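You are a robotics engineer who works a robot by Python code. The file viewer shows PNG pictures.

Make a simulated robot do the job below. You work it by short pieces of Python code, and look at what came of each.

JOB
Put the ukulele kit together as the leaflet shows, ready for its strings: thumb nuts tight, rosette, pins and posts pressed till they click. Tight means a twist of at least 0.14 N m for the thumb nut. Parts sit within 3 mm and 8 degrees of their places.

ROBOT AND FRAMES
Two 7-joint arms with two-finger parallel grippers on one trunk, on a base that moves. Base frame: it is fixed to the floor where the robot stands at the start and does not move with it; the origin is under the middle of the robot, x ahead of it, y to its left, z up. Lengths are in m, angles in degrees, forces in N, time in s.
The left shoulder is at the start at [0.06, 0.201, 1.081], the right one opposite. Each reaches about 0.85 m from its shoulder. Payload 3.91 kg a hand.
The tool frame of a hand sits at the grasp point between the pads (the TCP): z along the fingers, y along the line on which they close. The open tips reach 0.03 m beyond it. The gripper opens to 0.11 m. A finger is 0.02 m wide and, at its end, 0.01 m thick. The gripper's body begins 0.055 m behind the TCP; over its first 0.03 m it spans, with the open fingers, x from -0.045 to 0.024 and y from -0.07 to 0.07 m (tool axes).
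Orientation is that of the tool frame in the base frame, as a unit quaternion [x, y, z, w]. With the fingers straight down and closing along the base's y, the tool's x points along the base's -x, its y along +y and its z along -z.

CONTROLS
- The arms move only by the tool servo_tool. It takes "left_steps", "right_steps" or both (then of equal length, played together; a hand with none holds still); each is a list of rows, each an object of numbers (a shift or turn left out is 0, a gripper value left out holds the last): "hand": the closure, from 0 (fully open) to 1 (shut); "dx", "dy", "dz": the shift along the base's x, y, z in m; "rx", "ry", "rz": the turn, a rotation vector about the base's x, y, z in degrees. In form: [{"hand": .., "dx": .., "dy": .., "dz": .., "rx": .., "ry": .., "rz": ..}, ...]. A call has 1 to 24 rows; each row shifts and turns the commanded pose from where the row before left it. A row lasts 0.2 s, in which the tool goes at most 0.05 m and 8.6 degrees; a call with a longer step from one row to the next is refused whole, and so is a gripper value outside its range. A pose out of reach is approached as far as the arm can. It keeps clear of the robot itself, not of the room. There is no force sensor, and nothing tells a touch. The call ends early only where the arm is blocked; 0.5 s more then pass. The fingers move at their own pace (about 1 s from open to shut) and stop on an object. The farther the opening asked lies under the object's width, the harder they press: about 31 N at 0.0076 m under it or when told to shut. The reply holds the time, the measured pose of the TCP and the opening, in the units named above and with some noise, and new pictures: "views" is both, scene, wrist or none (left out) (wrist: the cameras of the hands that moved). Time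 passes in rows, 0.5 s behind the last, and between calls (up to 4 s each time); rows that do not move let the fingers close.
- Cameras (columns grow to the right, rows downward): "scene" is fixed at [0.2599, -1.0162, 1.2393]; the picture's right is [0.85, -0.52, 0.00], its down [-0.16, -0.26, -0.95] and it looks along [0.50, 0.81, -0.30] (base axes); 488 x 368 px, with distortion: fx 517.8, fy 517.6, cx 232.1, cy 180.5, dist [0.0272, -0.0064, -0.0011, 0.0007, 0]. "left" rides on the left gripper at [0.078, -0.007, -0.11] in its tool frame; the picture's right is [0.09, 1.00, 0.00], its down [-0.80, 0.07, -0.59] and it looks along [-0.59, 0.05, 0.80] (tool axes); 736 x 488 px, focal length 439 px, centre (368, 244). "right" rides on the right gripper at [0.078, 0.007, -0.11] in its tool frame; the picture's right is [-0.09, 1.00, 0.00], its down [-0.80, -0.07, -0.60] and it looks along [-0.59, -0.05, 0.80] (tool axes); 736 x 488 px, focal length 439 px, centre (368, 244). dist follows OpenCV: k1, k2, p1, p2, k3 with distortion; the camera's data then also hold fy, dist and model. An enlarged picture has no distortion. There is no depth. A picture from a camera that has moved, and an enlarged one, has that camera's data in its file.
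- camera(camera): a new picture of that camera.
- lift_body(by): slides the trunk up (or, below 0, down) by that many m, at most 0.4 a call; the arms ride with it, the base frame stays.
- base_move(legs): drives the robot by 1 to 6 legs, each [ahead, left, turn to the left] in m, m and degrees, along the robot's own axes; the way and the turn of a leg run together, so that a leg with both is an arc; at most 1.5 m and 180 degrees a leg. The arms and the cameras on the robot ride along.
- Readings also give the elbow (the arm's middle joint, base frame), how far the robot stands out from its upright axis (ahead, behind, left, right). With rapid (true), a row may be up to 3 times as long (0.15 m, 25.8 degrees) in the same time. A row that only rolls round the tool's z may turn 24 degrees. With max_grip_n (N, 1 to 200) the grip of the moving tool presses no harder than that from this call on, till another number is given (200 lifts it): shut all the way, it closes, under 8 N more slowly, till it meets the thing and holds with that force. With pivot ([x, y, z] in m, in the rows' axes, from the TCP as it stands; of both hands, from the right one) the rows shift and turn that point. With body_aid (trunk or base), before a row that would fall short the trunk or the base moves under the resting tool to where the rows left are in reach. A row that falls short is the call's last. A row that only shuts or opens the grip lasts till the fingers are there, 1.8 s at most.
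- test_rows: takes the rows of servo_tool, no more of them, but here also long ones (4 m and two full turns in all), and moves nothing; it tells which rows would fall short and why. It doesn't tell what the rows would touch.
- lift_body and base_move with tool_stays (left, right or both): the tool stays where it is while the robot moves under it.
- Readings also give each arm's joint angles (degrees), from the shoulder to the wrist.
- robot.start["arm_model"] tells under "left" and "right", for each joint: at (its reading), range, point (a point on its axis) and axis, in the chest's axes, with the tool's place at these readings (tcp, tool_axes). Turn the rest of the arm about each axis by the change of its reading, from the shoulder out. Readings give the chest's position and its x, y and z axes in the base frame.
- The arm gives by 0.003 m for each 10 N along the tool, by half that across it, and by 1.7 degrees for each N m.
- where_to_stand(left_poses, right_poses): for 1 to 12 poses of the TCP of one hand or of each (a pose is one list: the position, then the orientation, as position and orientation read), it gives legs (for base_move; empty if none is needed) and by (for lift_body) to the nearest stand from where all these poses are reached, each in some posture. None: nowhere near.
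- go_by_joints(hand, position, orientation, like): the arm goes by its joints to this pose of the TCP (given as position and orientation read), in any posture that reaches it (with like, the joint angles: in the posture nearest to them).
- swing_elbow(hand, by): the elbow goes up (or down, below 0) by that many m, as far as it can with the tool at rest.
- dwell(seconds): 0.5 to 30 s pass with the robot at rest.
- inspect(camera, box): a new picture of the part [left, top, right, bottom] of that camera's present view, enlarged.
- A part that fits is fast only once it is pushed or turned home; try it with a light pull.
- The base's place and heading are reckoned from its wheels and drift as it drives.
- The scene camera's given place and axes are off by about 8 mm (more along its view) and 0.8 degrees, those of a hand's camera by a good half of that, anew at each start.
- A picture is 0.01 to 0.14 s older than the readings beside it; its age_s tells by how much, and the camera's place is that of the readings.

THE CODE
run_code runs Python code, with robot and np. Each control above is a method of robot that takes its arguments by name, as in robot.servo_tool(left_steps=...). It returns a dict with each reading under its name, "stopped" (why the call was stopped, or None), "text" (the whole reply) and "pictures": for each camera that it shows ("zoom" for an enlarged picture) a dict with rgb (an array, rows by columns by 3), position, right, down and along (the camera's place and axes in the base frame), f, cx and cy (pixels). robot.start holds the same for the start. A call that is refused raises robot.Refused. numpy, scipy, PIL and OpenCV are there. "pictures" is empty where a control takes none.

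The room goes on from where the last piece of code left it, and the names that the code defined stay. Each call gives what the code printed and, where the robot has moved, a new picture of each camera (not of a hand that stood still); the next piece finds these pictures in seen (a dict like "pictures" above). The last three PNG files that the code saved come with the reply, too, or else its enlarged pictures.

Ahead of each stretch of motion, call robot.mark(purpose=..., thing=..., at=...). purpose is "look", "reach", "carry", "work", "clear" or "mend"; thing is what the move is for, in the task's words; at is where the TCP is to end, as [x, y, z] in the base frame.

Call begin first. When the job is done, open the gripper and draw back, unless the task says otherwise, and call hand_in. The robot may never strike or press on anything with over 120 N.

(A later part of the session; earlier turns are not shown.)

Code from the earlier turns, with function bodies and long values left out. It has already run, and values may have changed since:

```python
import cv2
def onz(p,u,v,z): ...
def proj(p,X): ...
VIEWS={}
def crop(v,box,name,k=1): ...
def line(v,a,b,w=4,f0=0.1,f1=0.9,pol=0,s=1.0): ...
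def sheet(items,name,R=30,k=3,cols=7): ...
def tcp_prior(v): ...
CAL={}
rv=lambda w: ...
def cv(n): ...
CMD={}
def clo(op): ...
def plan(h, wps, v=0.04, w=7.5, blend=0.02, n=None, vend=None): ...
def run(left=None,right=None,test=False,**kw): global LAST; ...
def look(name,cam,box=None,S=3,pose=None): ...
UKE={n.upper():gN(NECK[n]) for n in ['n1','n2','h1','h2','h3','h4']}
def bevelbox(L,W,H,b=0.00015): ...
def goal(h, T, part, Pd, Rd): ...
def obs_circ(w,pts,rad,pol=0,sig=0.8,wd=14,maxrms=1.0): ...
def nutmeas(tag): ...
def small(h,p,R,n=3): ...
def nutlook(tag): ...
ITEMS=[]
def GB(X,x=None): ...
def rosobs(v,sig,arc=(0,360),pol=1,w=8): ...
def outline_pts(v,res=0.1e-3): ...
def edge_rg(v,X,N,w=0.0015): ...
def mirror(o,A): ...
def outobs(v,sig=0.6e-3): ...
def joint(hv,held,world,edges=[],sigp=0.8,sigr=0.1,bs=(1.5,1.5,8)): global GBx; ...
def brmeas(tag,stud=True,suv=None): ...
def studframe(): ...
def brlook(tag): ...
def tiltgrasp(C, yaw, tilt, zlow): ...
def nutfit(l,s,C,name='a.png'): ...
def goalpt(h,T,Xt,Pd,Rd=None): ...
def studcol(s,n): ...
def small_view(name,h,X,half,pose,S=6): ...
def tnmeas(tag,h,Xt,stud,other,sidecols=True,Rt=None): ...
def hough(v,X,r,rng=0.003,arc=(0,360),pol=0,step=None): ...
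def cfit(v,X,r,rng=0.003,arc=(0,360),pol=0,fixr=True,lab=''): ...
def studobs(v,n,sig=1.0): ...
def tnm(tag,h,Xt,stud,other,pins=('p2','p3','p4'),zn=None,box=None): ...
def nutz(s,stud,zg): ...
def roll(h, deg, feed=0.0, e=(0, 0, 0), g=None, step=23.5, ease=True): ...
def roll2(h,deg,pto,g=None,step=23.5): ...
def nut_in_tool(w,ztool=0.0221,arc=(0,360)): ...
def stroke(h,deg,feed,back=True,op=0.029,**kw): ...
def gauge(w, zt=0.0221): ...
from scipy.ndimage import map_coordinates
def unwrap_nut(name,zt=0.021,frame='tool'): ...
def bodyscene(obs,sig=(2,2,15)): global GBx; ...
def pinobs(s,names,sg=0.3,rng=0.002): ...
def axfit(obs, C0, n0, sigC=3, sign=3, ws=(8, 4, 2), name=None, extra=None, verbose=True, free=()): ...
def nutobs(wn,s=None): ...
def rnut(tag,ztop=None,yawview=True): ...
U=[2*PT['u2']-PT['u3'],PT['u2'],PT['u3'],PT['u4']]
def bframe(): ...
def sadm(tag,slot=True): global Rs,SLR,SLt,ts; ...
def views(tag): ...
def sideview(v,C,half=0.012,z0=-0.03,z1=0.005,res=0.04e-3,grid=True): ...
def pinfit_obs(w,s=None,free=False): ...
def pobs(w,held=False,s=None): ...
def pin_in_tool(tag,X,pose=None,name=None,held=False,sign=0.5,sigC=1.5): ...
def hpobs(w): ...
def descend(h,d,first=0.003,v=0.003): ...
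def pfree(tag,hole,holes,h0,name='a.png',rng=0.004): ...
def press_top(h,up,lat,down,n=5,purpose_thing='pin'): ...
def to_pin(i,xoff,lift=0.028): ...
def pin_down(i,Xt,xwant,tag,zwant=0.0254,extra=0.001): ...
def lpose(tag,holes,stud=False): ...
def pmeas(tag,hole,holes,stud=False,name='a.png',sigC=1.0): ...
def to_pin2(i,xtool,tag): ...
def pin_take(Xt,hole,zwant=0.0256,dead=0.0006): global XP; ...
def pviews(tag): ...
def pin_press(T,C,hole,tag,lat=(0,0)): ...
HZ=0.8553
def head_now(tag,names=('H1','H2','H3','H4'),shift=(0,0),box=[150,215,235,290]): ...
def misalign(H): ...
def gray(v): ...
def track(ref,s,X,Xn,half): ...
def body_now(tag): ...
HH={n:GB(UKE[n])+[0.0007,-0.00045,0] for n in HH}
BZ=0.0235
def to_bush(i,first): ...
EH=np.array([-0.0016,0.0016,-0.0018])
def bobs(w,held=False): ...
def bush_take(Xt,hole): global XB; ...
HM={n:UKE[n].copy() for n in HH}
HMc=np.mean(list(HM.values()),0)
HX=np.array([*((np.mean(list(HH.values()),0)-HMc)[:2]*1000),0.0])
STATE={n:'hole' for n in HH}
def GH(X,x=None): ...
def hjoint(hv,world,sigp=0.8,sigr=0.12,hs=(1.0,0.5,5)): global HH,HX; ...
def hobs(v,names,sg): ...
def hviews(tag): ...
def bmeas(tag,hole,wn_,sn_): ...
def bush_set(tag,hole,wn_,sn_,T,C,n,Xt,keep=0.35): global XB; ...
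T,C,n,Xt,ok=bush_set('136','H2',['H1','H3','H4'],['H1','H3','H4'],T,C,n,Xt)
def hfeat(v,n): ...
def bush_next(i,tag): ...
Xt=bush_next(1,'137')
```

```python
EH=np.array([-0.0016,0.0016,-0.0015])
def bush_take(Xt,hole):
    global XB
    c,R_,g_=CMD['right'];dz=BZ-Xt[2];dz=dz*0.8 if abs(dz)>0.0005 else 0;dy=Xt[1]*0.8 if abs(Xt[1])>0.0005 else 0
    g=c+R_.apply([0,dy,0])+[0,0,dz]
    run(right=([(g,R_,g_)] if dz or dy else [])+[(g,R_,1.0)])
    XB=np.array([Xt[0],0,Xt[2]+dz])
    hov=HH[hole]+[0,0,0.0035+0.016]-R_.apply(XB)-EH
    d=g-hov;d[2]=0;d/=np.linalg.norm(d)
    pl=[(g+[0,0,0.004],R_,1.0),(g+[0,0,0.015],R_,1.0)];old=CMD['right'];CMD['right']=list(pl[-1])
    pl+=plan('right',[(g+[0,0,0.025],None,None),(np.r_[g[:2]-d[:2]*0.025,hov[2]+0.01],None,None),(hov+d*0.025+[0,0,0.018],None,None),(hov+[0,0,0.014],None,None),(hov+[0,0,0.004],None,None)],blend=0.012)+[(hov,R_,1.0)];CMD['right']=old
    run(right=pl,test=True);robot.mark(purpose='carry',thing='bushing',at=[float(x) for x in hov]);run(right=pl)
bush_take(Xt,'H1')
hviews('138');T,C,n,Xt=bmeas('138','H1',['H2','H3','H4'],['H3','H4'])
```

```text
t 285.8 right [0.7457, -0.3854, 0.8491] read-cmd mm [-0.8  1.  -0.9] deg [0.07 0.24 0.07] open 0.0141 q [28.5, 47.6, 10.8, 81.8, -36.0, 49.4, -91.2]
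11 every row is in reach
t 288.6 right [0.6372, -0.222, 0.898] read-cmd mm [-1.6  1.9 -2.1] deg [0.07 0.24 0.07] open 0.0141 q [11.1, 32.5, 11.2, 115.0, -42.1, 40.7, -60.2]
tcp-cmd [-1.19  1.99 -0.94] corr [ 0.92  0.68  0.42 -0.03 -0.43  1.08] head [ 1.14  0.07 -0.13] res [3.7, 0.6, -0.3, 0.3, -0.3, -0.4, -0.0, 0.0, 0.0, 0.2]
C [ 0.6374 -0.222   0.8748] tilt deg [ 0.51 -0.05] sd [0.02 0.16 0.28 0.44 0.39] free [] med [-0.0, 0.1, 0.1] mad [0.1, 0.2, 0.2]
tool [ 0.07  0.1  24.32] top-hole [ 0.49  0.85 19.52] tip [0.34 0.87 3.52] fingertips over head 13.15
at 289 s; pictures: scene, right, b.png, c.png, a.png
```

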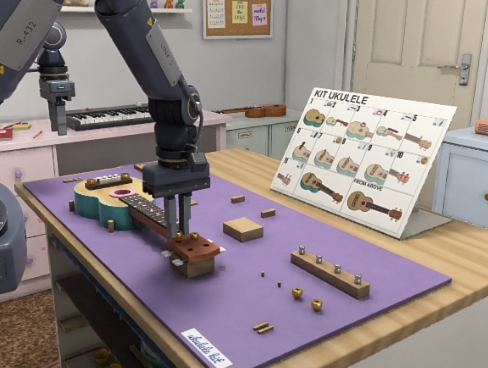

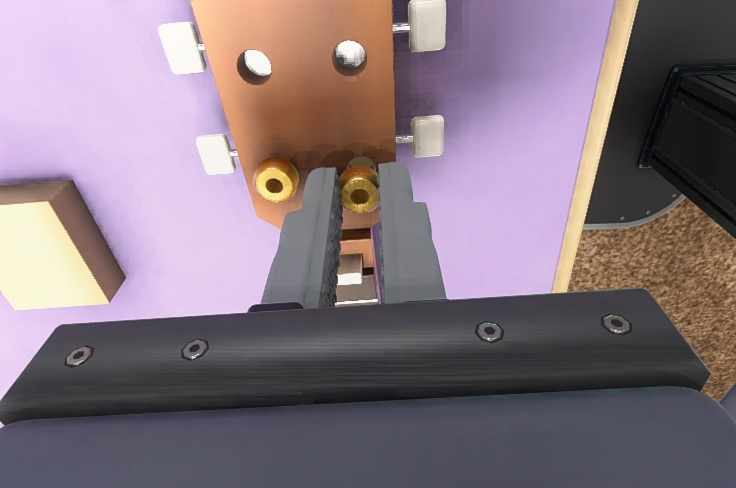

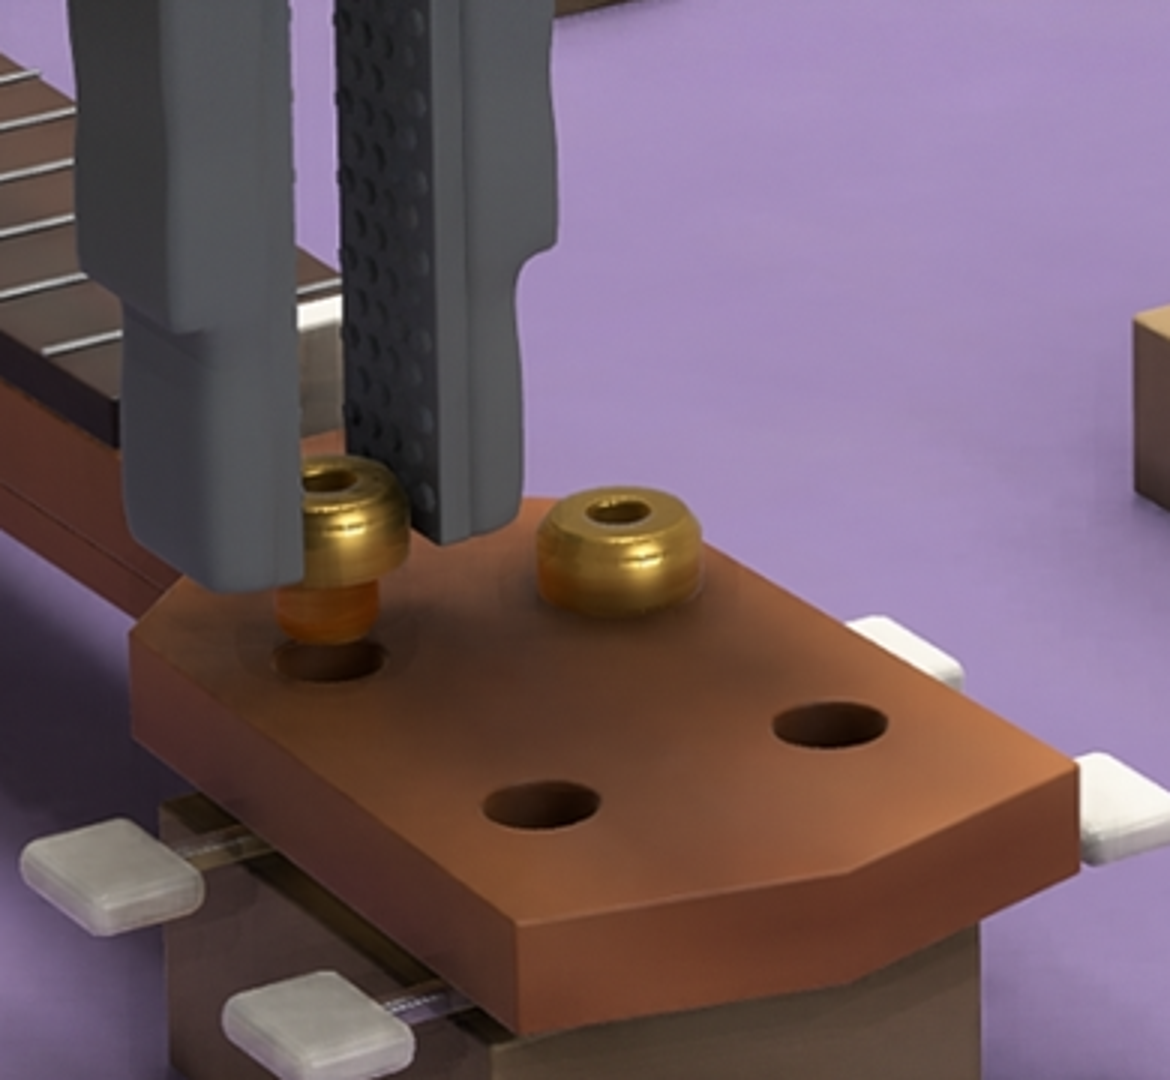

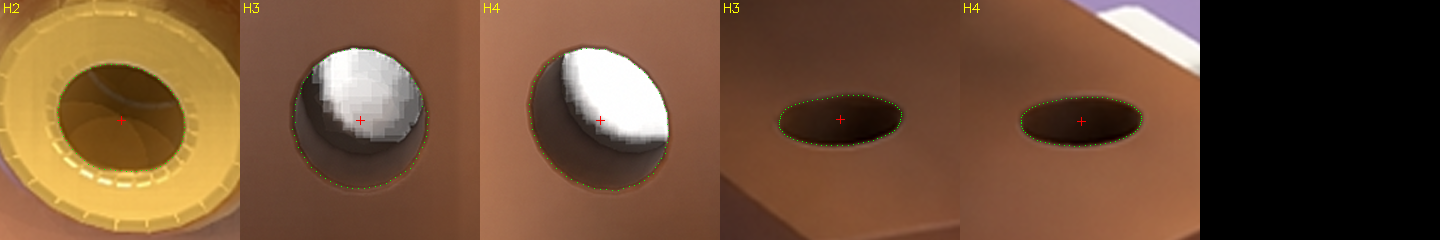

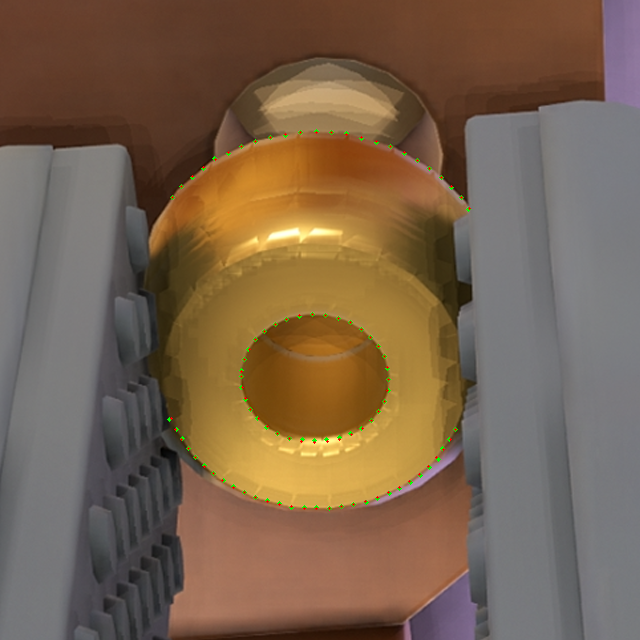

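```python
def bush_next(i,tag):
    c=CMD['right'][0].copy()
    robot.mark(purpose='clear',thing='bushing',at=[float(x) for x in c+[0,0,0.024]])
    run(right=[(c+[0,0,0.003],CMD['right'][1],1.0),(c+[0,0,0.003],CMD['right'][1],clo(0.0225))])
    g,pl=to_bush(i,[(c+[0,0,0.027],None,0.0225)])
    run(right=pl,test=True);robot.mark(purpose='reach',thing='bushing',at=[float(x) for x in g]);run(right=pl)
    w=cv(look('R'+tag,'right',[310,135,410,235],6));p,R=w['tcp'];m=cfit(w,U[i],0.00335,rng=0.003,pol=1);ITEMS.clear()
    C,n=axfit(bobs(w),m['C'],[0,0,1],sigC=0.7,sign=0.4,name='a.png');Xt=R.T@(C-p);print('in tool',(Xt*1000).round(2),'err',((U[i]-R@Xt-CMD['right'][0])*1000).round(1))
    s=cv(look('S'+tag,'scene',[160,205,225,265],6));crop(s,[0,0,390,360],'b.png',3);return Xt
T,C,n,Xt,ok=bush_set('139','H1',['H3','H4'],['H3','H4'],T,C,n,Xt)
if ok and abs(C[2]-HZ-0.008)<0.0006:
    STATE['H1']='bush';Xt=bush_next(2,'140')
```

```text
move [-0.08 -0.62 -6.52]
t 289.7 right [0.6378, -0.2241, 0.8923] read-cmd mm [-1.   0.4 -1.3] deg [0.07 0.24 0.07] open 0.0141 q [11.2, 33.4, 10.7, 115.1, -42.8, 39.8, -59.9]
tcp-cmd [-0.7   1.57 -0.52] corr [ 0.34  0.76  0.56  0.04 -0.23  0.27] head [1.16 0.08 0.07] res [0.1, -0.0, -0.1, 0.1, -0.1, 0.1, 0.1, 0.2]
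C [ 0.6379 -0.223   0.8686] tilt deg [0.43 0.11] sd [0.02 0.15 0.28 0.44 0.38] free [] med [-0.1, 0.1, 0.1] mad [0.2, 0.1, 0.3]
tool [ 0.03  0.09 24.41] top-hole [ 0.88 -0.15 13.33] tip [ 0.76 -0.18 -2.67] fingertips over head 7.04
t 290.8 right [0.6376, -0.2233, 0.8875] read-cmd mm [-0.7  1.1  2.3] deg [ 0.08  0.08 -0.1 ] open 0.0141 q [11.1, 34.1, 10.1, 115.1, -43.6, 38.8, -59.4]
tcp-cmd [-0.47  1.45  2.11] corr [ 0.13  0.25 -0.21  0.12 -0.08  0.55] head [ 1.46  0.05 -0.09] res [-0.1, -0.1, 0.1, 0.2, -0.3, -0.2, 0.3, 0.3]
C [ 0.6377 -0.2229  0.8628] tilt deg [ 0.1  -0.11] sd [0.03 0.16 0.29 0.45 0.38] free [] med [-0.1, 0.0, 0.1] mad [0.2, 0.1, 0.2]
tool [-0.06  0.1  24.53] top-hole [ 0.42 -0.08  7.51] tip [ 0.39 -0.05 -8.49] fingertips over head 1.34
t 291.8 right [0.6374, -0.2221, 0.8872] read-cmd mm [-0.9  2.3 -1. ] deg [ 0.07  0.24 -0.1 ] open 0.0228 q [11.1, 34.1, 10.1, 115.2, -43.6, 38.8, -59.3]
11 every row is in reach
t 294.5 right [0.7474, -0.431, 0.8461] read-cmd mm [-1.3  0.3 -3.9] deg [ 0.07  0.24 -0.1 ] open 0.028 q [33.2, 49.0, 11.9, 75.9, -35.0, 52.1, -97.8]
C [ 0.7467 -0.431   0.8244] tilt deg [-0.05  0.04] sd [0.02 0.14 0.26 0.27 0.28] free [] med [0.1, 0.1, 0.1] mad [0.1, 0.1, 0.3]
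in tool [-0.25  0.06 22.76] err [-2.   0.9 -2.3]
at 294 s; pictures: scene, right, c.png, a.png, b.png
```

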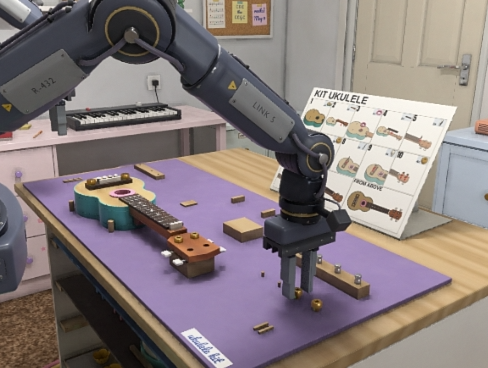

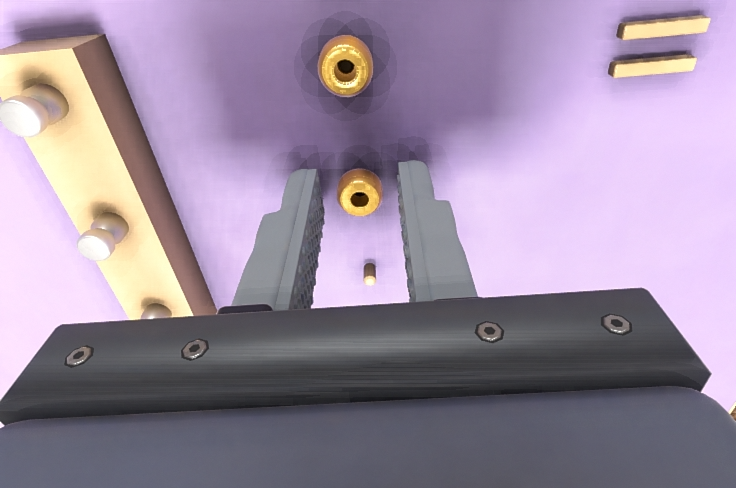

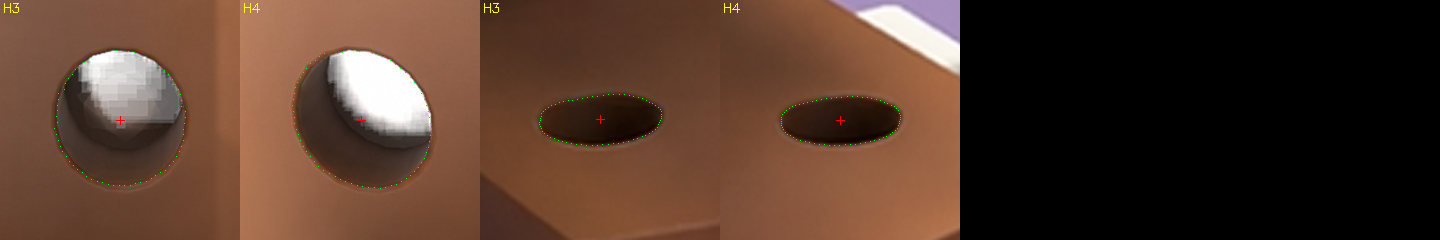

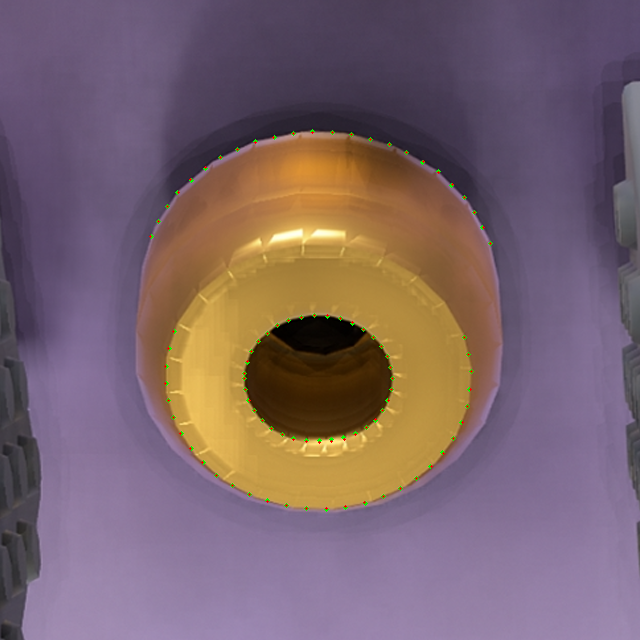

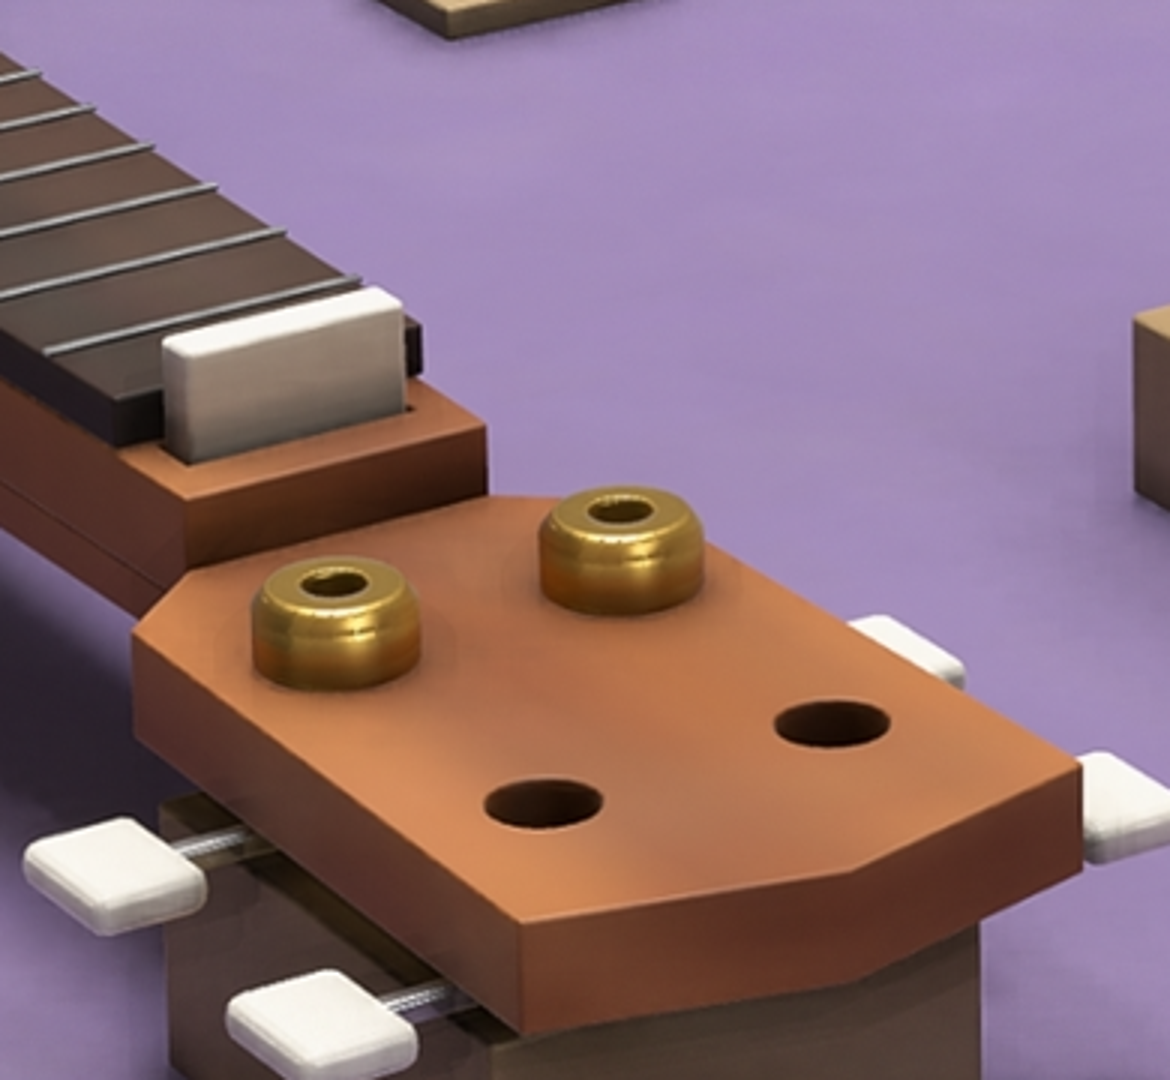

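```python
HXs=HX.copy();STs=dict(STATE);STATE={n:'hole' for n in HM};cs=CMD['right']
HX=np.array([(0.6488-HMc[0])*1000,(-0.24325-HMc[1])*1000,-2.0])
T0=hjoint('R130',hobs(cv('R130'),['H1','H2','H3','H4'],0.4)+hobs(cv('S126'),['H1','H2','H3','H4'],0.25));ITEMS.clear()
w=cv('R130');inv=lambda X:(X-HMc-[HX[0]*1e-3,HX[1]*1e-3,0])@rv([0,0,HX[2]])+HMc
HE=[]
for a,b,z in [((362,158),(470,553),HZ),((779,120),(760,538),HZ),((377,135),(566,65),HZ-0.012),((566,65),(769,100),HZ-0.012)]:
    a2,b2,e=line(w,a,b,w=4);HE.append((inv(onz(w,*a2,z)),inv(onz(w,*b2,z))));print(np.round(HE[-1][0]-HMc,4),np.round(HE[-1][1]-HMc,4))
for a,b in [((362,158),(562,82)),((562,82),(779,120))]:
    a2,b2,e=line(w,a,b,w=3);print('top',np.round(inv(onz(w,*a2,HZ))-HMc,4),np.round(inv(onz(w,*b2,HZ))-HMc,4))
HX=HXs;STATE=STs;HH={n:GH(HM[n]) for n in HM}
def hedges(v,rng=0.003):
    out=[];p,R=v['tcp']
    for k_,(a,b) in enumerate(HE):
        f=np.linspace(0.06,0.94,14);M=a+np.outer(f,b-a);X=GH(M);uv=proj(v,X)
        cp=v['position'];t=((p+R@[0,0,0.031]-cp)@R[:,2])/((X-cp)@R[:,2]);Q=(cp+(X-cp)*t[:,None]-p)@R   # at the fingertips' level
        ok=(uv[:,0]>30)&(uv[:,0]<v['rgb'].shape[1]-30)&(uv[:,1]>30)&(uv[:,1]<v['rgb'].shape[0]-30)&(Q[:,0]>0.014)
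        if ok.sum()<3: continue
        d=uv[-1]-uv[0];d/=np.linalg.norm(d);nr=np.array([d[1],-d[0]]);ts=np.arange(-24,24.1,0.25)
        rgb=v['rgb'].astype(np.float32);ch=cv2.GaussianBlur((rgb[...,2]+8)/(rgb[...,0]+8),(0,0),1.0)
        for m_,u in zip(M[ok],uv[ok]):
            P=u+np.outer(ts,nr);y=map_coordinates(ch,[P[:,1],P[:,0]],order=1);g=abs(np.gradient(y));i=g.argmax()
            if g[i]>0.012 and 3<i<len(ts)-4: out.append((v,m_,P[i],nr))
    return out
def hjoint(hv,world,edges=[],sigp=0.8,sigr=0.12,hs=(1.0,0.4,4)):
    global HX,HH
    v=VIEWS[hv];h='right';p0,R0=tcp_prior(v);a=CAL['arm'][h];p0=p0+a[:3]*1e-3;R0=rv(a[3:])@R0.as_matrix();b0=HX.copy()
    def f(x):
        p=p0+x[:3]*1e-3;R=rv(x[3:6])@R0
        def pj(w,X):
            cp,cR=CAL['scene'] if w['cam']=='scene' else (p+R@CAL[h][0],R@CAL[h][1]);q=(GH(X,b0+x[6:])-cp)@cR;return q[:2]/q[2]*w['f']+[w['cx'],w['cy']]
        return np.concatenate([(pj(w,X)-uv)/np.array(sg) for w,X,uv,sg in world]+[np.array([(pj(w,X)-uv)@nr/1.5 for w,X,uv,nr in edges])]+[x[:3]/sigp,x[3:6]/(sigr*17.45),x[6:]/np.array(hs)])
    x=np.zeros(9)
    for it in range(6):
        r=f(x);w_=np.ones(len(r))
        if it>1: w_[:-9]=1/np.sqrt(np.maximum(abs(r[:-9])/1.2,1))
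        J=np.stack([(f(x+np.eye(9)[i]*1e-3)-r)/1e-3 for i in range(9)],1);x-=np.linalg.lstsq(J*w_[:,None],r*w_,rcond=None)[0]
    T=(p0+x[:3]*1e-3,rv(x[3:6])@R0);HX=b0+x[6:];HH={n:GH(HM[n]) for n in HM}
    for w in VIEWS.values():
        if w['cam']==h and w.get('pose',w['name'])==hv: w['tcp']=T
    r=f(x);k2=2*len(world)
    print('tcp-cmd',((T[0]-CMD[h][0])*1000).round(2),'corr',x[:6].round(2),'head',HX.round(2),'res',r[:k2].round(1).tolist(),'edges',len(edges),np.median(abs(r[k2:-9])).round(2) if edges else '');return T
HREF=cv('S140');HX0=HX.copy()
HTR=[(np.r_[HE[0][0][:2],HZ-0.005],(14,24)),(np.r_[HE[1][0][:2],HZ-0.005],(18,24))]
print([proj(HREF,GH(X)).round() for X,_ in HTR],HREF['rgb'].shape)
```

```text
tcp-cmd [-100.43  190.01   29.39] corr [ 0.43  0.59  0.1  -0.5  -0.01  0.18] head [-4.55 -0.27 -3.2 ] res [-0.5, -0.1, 0.6, -0.2, 0.5, 0.2, -0.6, 0.1, 0.1, -0.2, -0.2, 0.0, 0.1, 0.2, -0.0, 0.2]
[ 0.0338 -0.0408  0.    ] [0.0279 0.039  0.    ]
[-0.0296 -0.0442  0.    ] [-0.0319  0.0372  0.    ]
[ 0.0338 -0.0412 -0.012 ] [ 0.0023 -0.0508 -0.012 ]
[ 0.0022 -0.0506 -0.012 ] [-0.0299 -0.0443 -0.012 ]
top [ 0.0337 -0.0412  0.    ] [ 0.0024 -0.0507  0.    ]
top [ 0.0023 -0.0509  0.    ] [-0.0297 -0.0445  0.    ]
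[array([360., 269.]), array([173., 323.])] (360, 390, 3)
at 294 s; pictures: none, as the robot has not moved
```

```python
BM={}
def note_bush(s,n,ref):
    ob=hobs(s,ref,0.25);off=np.mean([onz(s,*uv,X[2])-GH(X) for _,X,uv,_ in ob],0)
    m=cfit(s,GH(HM[n])+off+[0,0,0.0079],0.00335,rng=0.002,pol=1);BM[n]=HM[n]+[0,0,0.0079]+(m['C']-off-GH(HM[n]))*[1,1,0];ITEMS.clear();print(n,((BM[n]-HM[n])*1000).round(2),'head off',(off*1000).round(2))
note_bush(cv('S140'),'H1',['H3','H4']);note_bush(cv('S140'),'H2',['H3','H4'])
def hfeat(v,n):
    if STATE[n]=='hole': return HM[n],0.0057,(1 if v['cam']=='scene' else 0)
    if STATE[n]=='bush': return BM[n],0.00335,(1 if v['cam']=='scene' else 0)
    return BM[n]+[0,0,PTOP],PRAD,0
def hobs(v,names,sg):
    out=[]
    for n in names:
        X,r,pol=hfeat(v,n);uv=proj(v,GH(X))
        if not(20<uv[0]<v['rgb'].shape[1]-20 and 40<uv[1]<v['rgb'].shape[0]-40): continue
        m=cfit(v,GH(X),r,rng=0.003,pol=pol,lab=n);out.append((v,X,m['uv'],sg*(1 if STATE[n]=='hole' or v['cam']=='scene' else 3)))
    return out
def hpose(tag,wn_,sn_):
    ob=hobs(cv('R'+tag),wn_,0.5)+hobs(cv('S'+tag),sn_,0.25)
    T=hjoint('R'+tag,ob,hedges(cv('R'+tag)))
    if ITEMS: sheet(ITEMS,'c.png',R=40,k=3,cols=6)
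    ITEMS.clear();return T
def bmeas(tag,hole,wn_,sn_):
    T=hpose(tag,wn_,sn_)
    wn=cv('R'+tag+'n');m=cfit(wn,T[0]+T[1]@XB,0.00335,rng=0.003,pol=1);ITEMS.clear()
    C,n=axfit(bobs(wn,True),m['C'],[0,0,1],sigC=1,sign=2,name='a.png');H=HH[hole];Xt=T[1].T@(C-T[0])
    print('tool',(Xt*1000).round(2),'top-hole',((C-H)*1000).round(2),'tip',((C-n*0.016-H)*1000).round(2),'fingertips over head',round((T[0][2]-0.0307-HZ)*1000,2));return T,C,n,Xt
EH=np.array([-0.0012,0.0016,-0.0012])
bush_take(Xt,'H4')
hviews('141');T,C,n,Xt=bmeas('141','H4',['H3'],['H3','H1'])
```

```text
H1 [0.57 0.31 7.9 ] head off [-0.01  0.13  0.  ]
H2 [0.87 0.2  7.9 ] head off [-0.01  0.13  0.  ]
t 295.5 right [0.7485, -0.4311, 0.8482] read-cmd mm [-0.2  0.2 -2.4] deg [ 0.07  0.24 -0.1 ] open 0.014 q [33.1, 48.9, 12.0, 75.8, -35.0, 52.3, -97.8]
11 every row is in reach
t 298.2 right [0.6711, -0.2633, 0.8983] read-cmd mm [-2.5  1.6 -1.1] deg [ 0.07  0.24 -0.1 ] open 0.014 q [16.0, 34.6, 10.7, 106.8, -39.1, 43.7, -70.3]
tcp-cmd [-1.64  1.84 -1.91] corr [ 0.44  0.27  0.22 -0.02 -0.   -0.21] head [ 1.44  0.15 -0.07] res [-0.2, 0.2, 0.0, 0.1, -0.0, 0.2] edges 28 0.17
C [ 0.6717 -0.2629  0.8736] tilt deg [ 0.01 -0.06] sd [0.02 0.16 0.29 0.46 0.39] free [] med [0.0, 0.1, 0.1] mad [0.1, 0.2, 0.3]
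tool [-0.15  0.14 23.81] top-hole [-0.68  0.07 18.34] tip [-0.68  0.08  2.34] fingertips over head 11.44
at 298 s; pictures: scene, right, b.png, c.png, a.png
```

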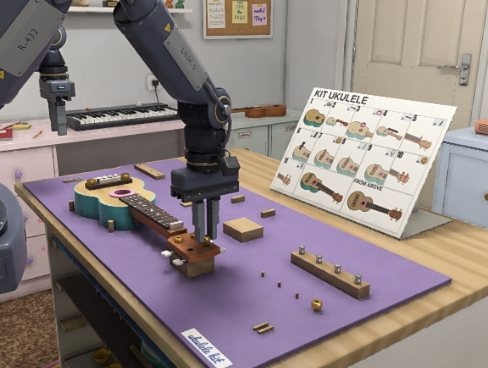

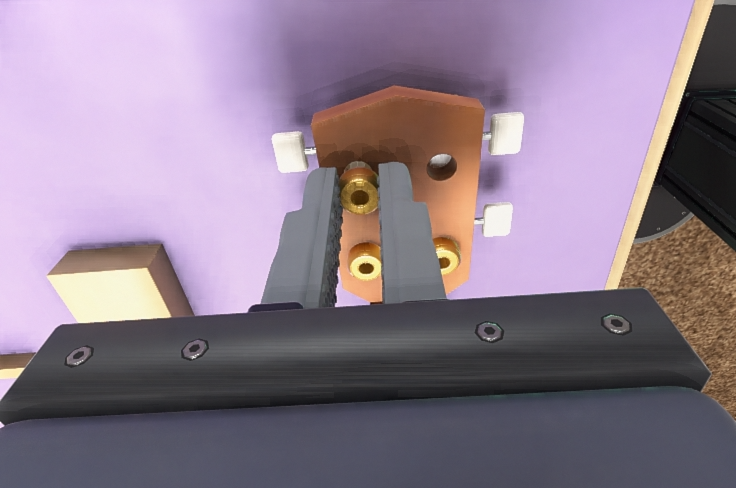

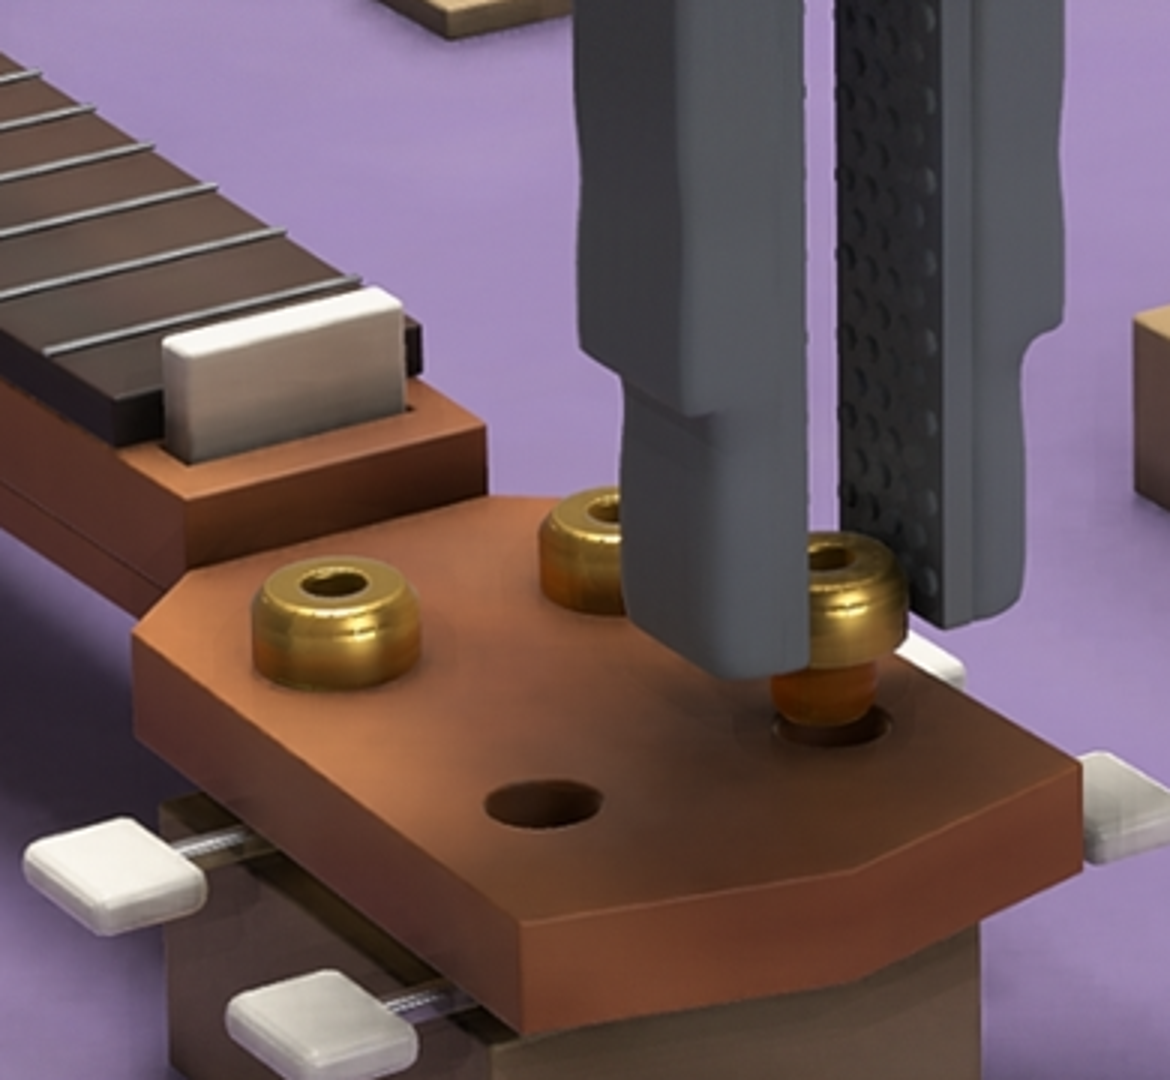

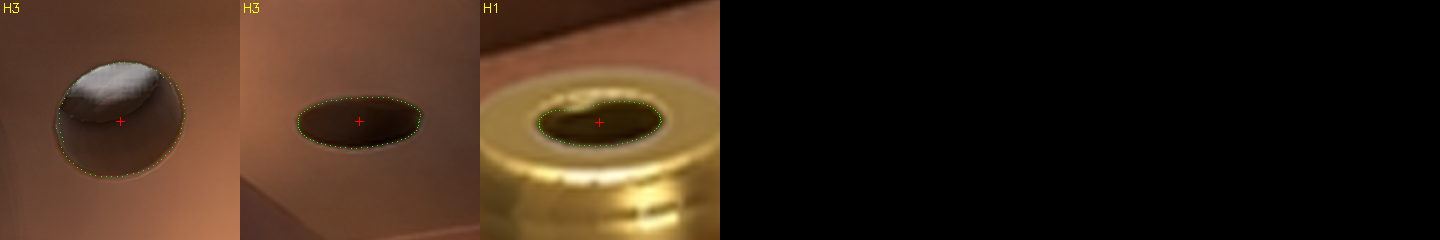

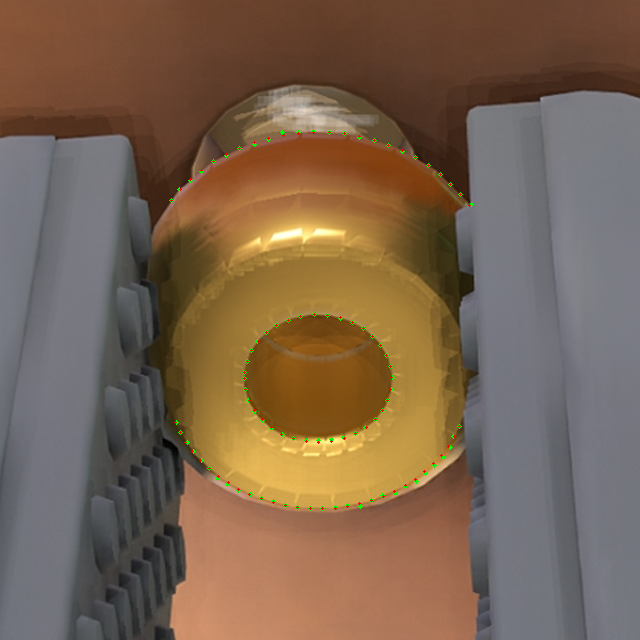

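```python
T,C,n,Xt,ok=bush_set('142','H4',['H3'],['H3','H1'],T,C,n,Xt)
if ok and abs(C[2]-HZ-0.008)<0.0007:
    STATE['H4']='bush';Xt=bush_next(3,'143');note_bush(cv('S143'),'H4',['H3','H1','H2'])
```

```text
move [ 0.4   0.07 -5.34]
t 299.2 right [0.6736, -0.2655, 0.8913] read-cmd mm [-0.4 -0.7 -2.7] deg [ 0.07  0.24 -0.1 ] open 0.014 q [16.0, 35.4, 10.4, 106.5, -39.4, 43.2, -70.2]
tcp-cmd [-0.53  1.13 -1.84] corr [-0.18  0.86  0.93  0.12  0.4  -0.62] head [ 1.45  0.12 -0.03] res [0.0, 0.3, 0.2, 0.1, -0.2, 0.1] edges 28 0.18
C [ 0.6732 -0.2636  0.8685] tilt deg [-0.04 -0.34] sd [0.02 0.17 0.29 0.47 0.4 ] free [] med [0.1, -0.4, 0.1] mad [0.2, 0.4, 0.2]
tool [-0.07  0.15 23.66] top-hole [ 0.81 -0.6  13.22] tip [ 0.82 -0.5  -2.78] fingertips over head 6.18
CHECK
at 299 s; pictures: scene, right, b.png, c.png, a.png
```

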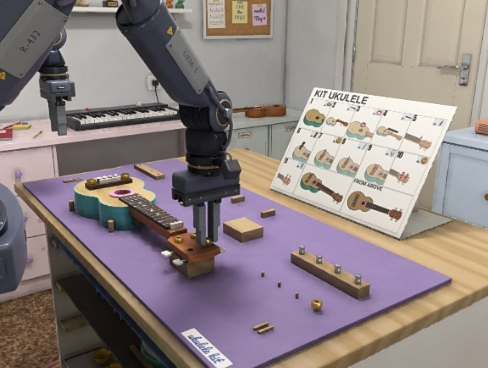

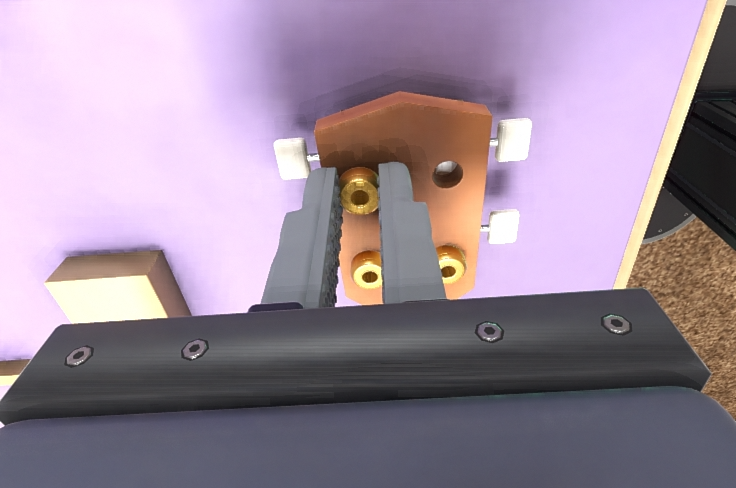

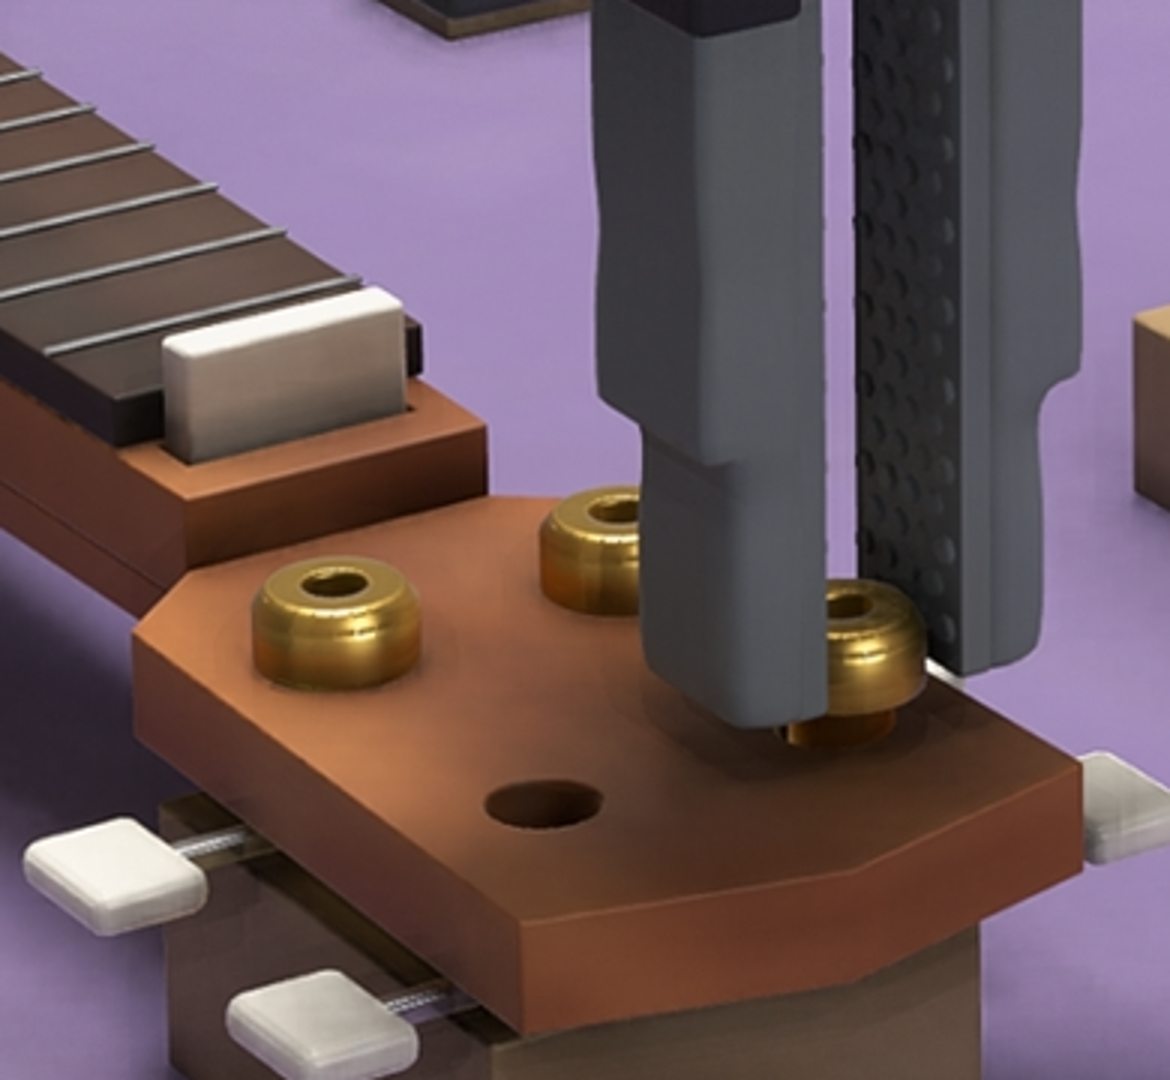

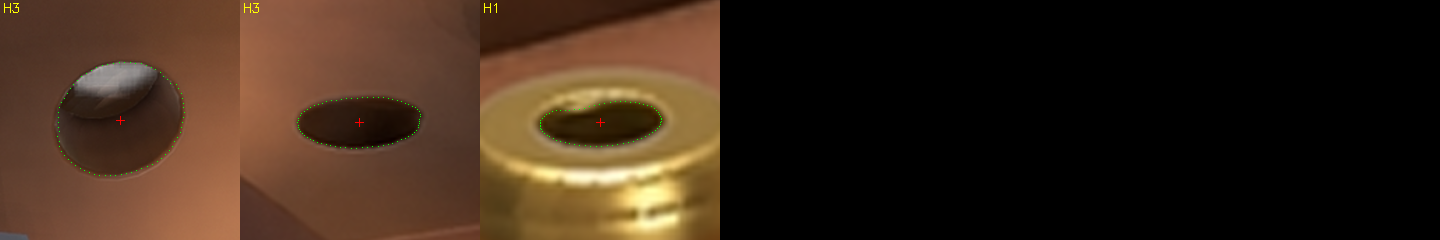

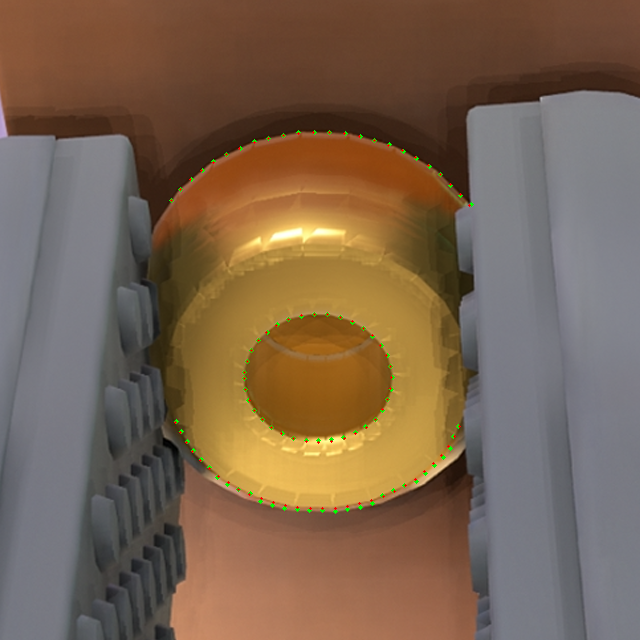

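```python
def bush_home(tag,hole,wn_,sn_,C,k_=0.85):
    c=CMD['right'][0].copy();top=C-HH[hole];g=c+[-k_*top[0],-k_*top[1],-(top[2]-0.008)-0.003]
    robot.mark(purpose='work',thing='bushing',at=[float(x) for x in g+[0,0,0.003]]);run(right=small('right',g,CMD['right'][1],4))
    hviews(tag);return bmeas(tag,hole,wn_,sn_)
T,C,n,Xt=bush_home('142b','H4',['H3'],['H3','H1'],C)
if abs(C[2]-HZ-0.008)<0.0007:
    STATE['H4']='bush';Xt=bush_next(3,'143');note_bush(cv('S143'),'H4',['H3','H1','H2'])
```

```text
t 300.3 right [0.6732, -0.2629, 0.8871] read-cmd mm [-0.1  1.4  1.3] deg [ 0.07  0.24 -0.1 ] open 0.014 q [17.0, 36.1, 11.6, 106.6, -41.1, 43.1, -68.8]
tcp-cmd [-0.68  1.76  1.98] corr [-0.11  0.35 -0.08  0.02 -0.07  0.38] head [ 1.36  0.49 -0.23] res [-0.3, 0.1, -0.3, -0.1, 0.4, 0.6] edges 28 0.25
C [ 0.6724 -0.2623  0.8638] tilt deg [-0.08 -0.13] sd [0.03 0.16 0.29 0.47 0.38] free [] med [-0.0, 0.0, 0.1] mad [0.1, 0.2, 0.2]
tool [-0.26  0.13 24.  ] top-hole [0.1  0.34 8.47] tip [ 0.13  0.38 -7.53] fingertips over head 1.77
t 301.3 right [0.6721, -0.2622, 0.8866] read-cmd mm [-1.2  2.1 -2.2] deg [0.4  0.25 0.07] open 0.0231 q [17.4, 35.9, 11.8, 107.0, -40.9, 42.6, -69.1]
11 every row is in reach
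t 304.6 right [0.7505, -0.4742, 0.847] read-cmd mm [-0.5  2.  -3. ] deg [0.4  0.25 0.07] open 0.0281 q [37.3, 51.0, 13.3, 68.5, -33.6, 55.8, -104.8]
C [ 0.7495 -0.4744  0.8243] tilt deg [-0.01  0.05] sd [0.02 0.14 0.25 0.29 0.28] free [] med [0.1, 0.1, 0.1] mad [0.1, 0.1, 0.4]
in tool [-0.09  1.11 22.93] err [-1.   1.  -2.2]
H4 [0.3  0.87 7.9 ] head off [0.06 0.14 0.  ]
at 305 s; pictures: scene, right, c.png, a.png, b.png
```

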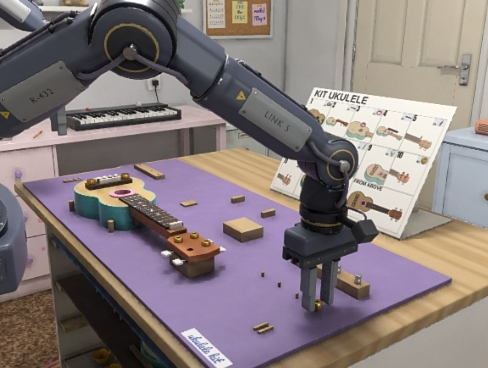

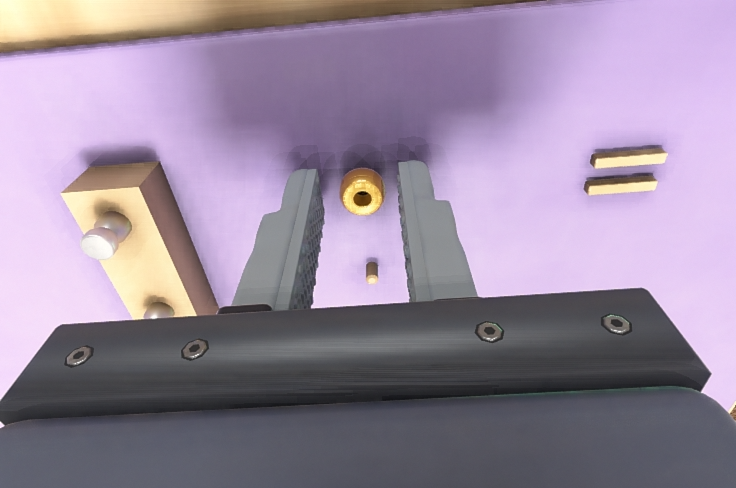

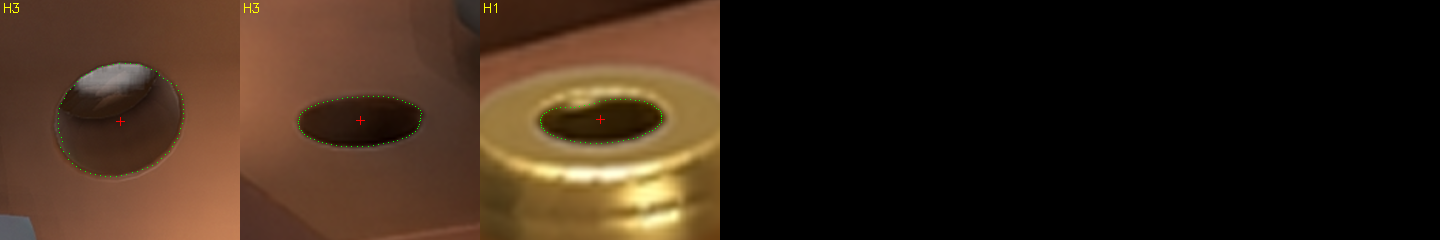

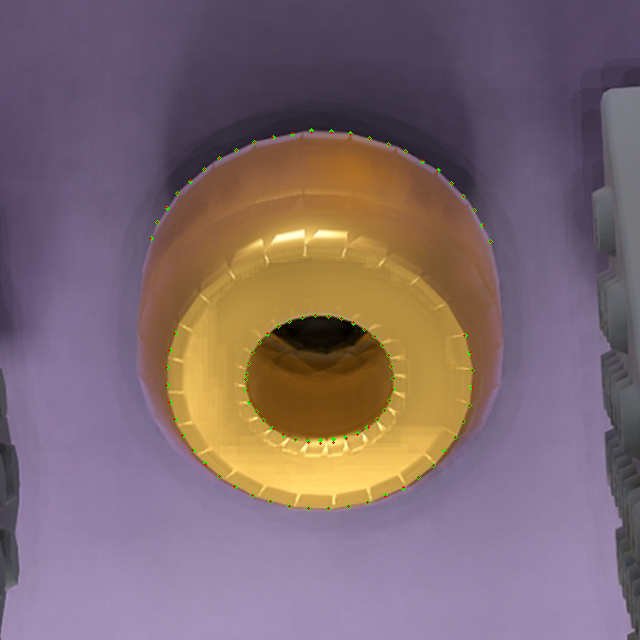

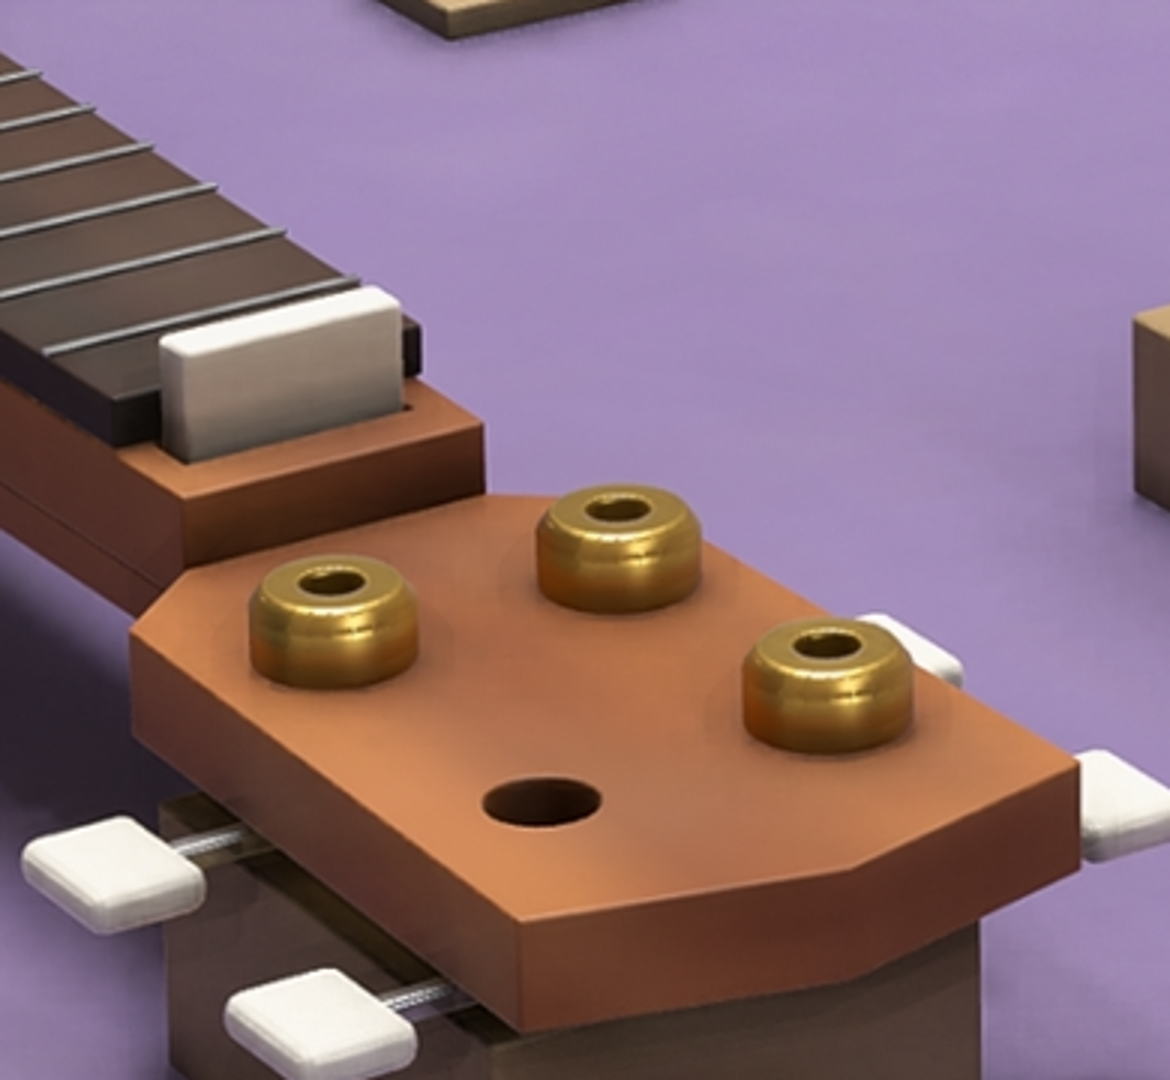

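```python
EH=np.array([-0.0009,0.0015,-0.0012])
bush_take(Xt,'H3')
hviews('144');T,C,n,Xt=bmeas('144','H3',['H4'],['H4'])
```

```text
t 305.5 right [0.7492, -0.4749, 0.848] read-cmd mm [-0.9  1.4 -2.5] deg [ 0.24 -0.07  0.07] open 0.0139 q [37.4, 50.5, 13.2, 69.5, -33.8, 55.0, -104.5]
12 every row is in reach
t 308.9 right [0.6389, -0.2649, 0.8964] read-cmd mm [-1.3  1.  -3. ] deg [0.4  0.25 0.07] open 0.0139 q [17.3, 30.9, 10.6, 113.8, -40.6, 40.4, -68.7]
tcp-cmd [-1.06  1.57 -1.85] corr [ 0.5  -0.04  0.5  -0.08  0.05 -0.99] head [1.37 0.59 3.5 ] res [-0.1, 0.6, -0.0, 0.2] edges 28 0.26
C [ 0.6389 -0.2641  0.8743] tilt deg [-1.04 -0.1 ] sd [0.02 0.16 0.28 0.43 0.38] free [] med [-0.1, 0.0, 0.1] mad [0.2, 0.1, 0.3]
tool [-0.07  0.19 23.21] top-hole [-0.52  0.14 19.03] tip [-0.23  0.17  3.03] fingertips over head 11.54
at 309 s; pictures: scene, right, b.png, c.png, a.png
```

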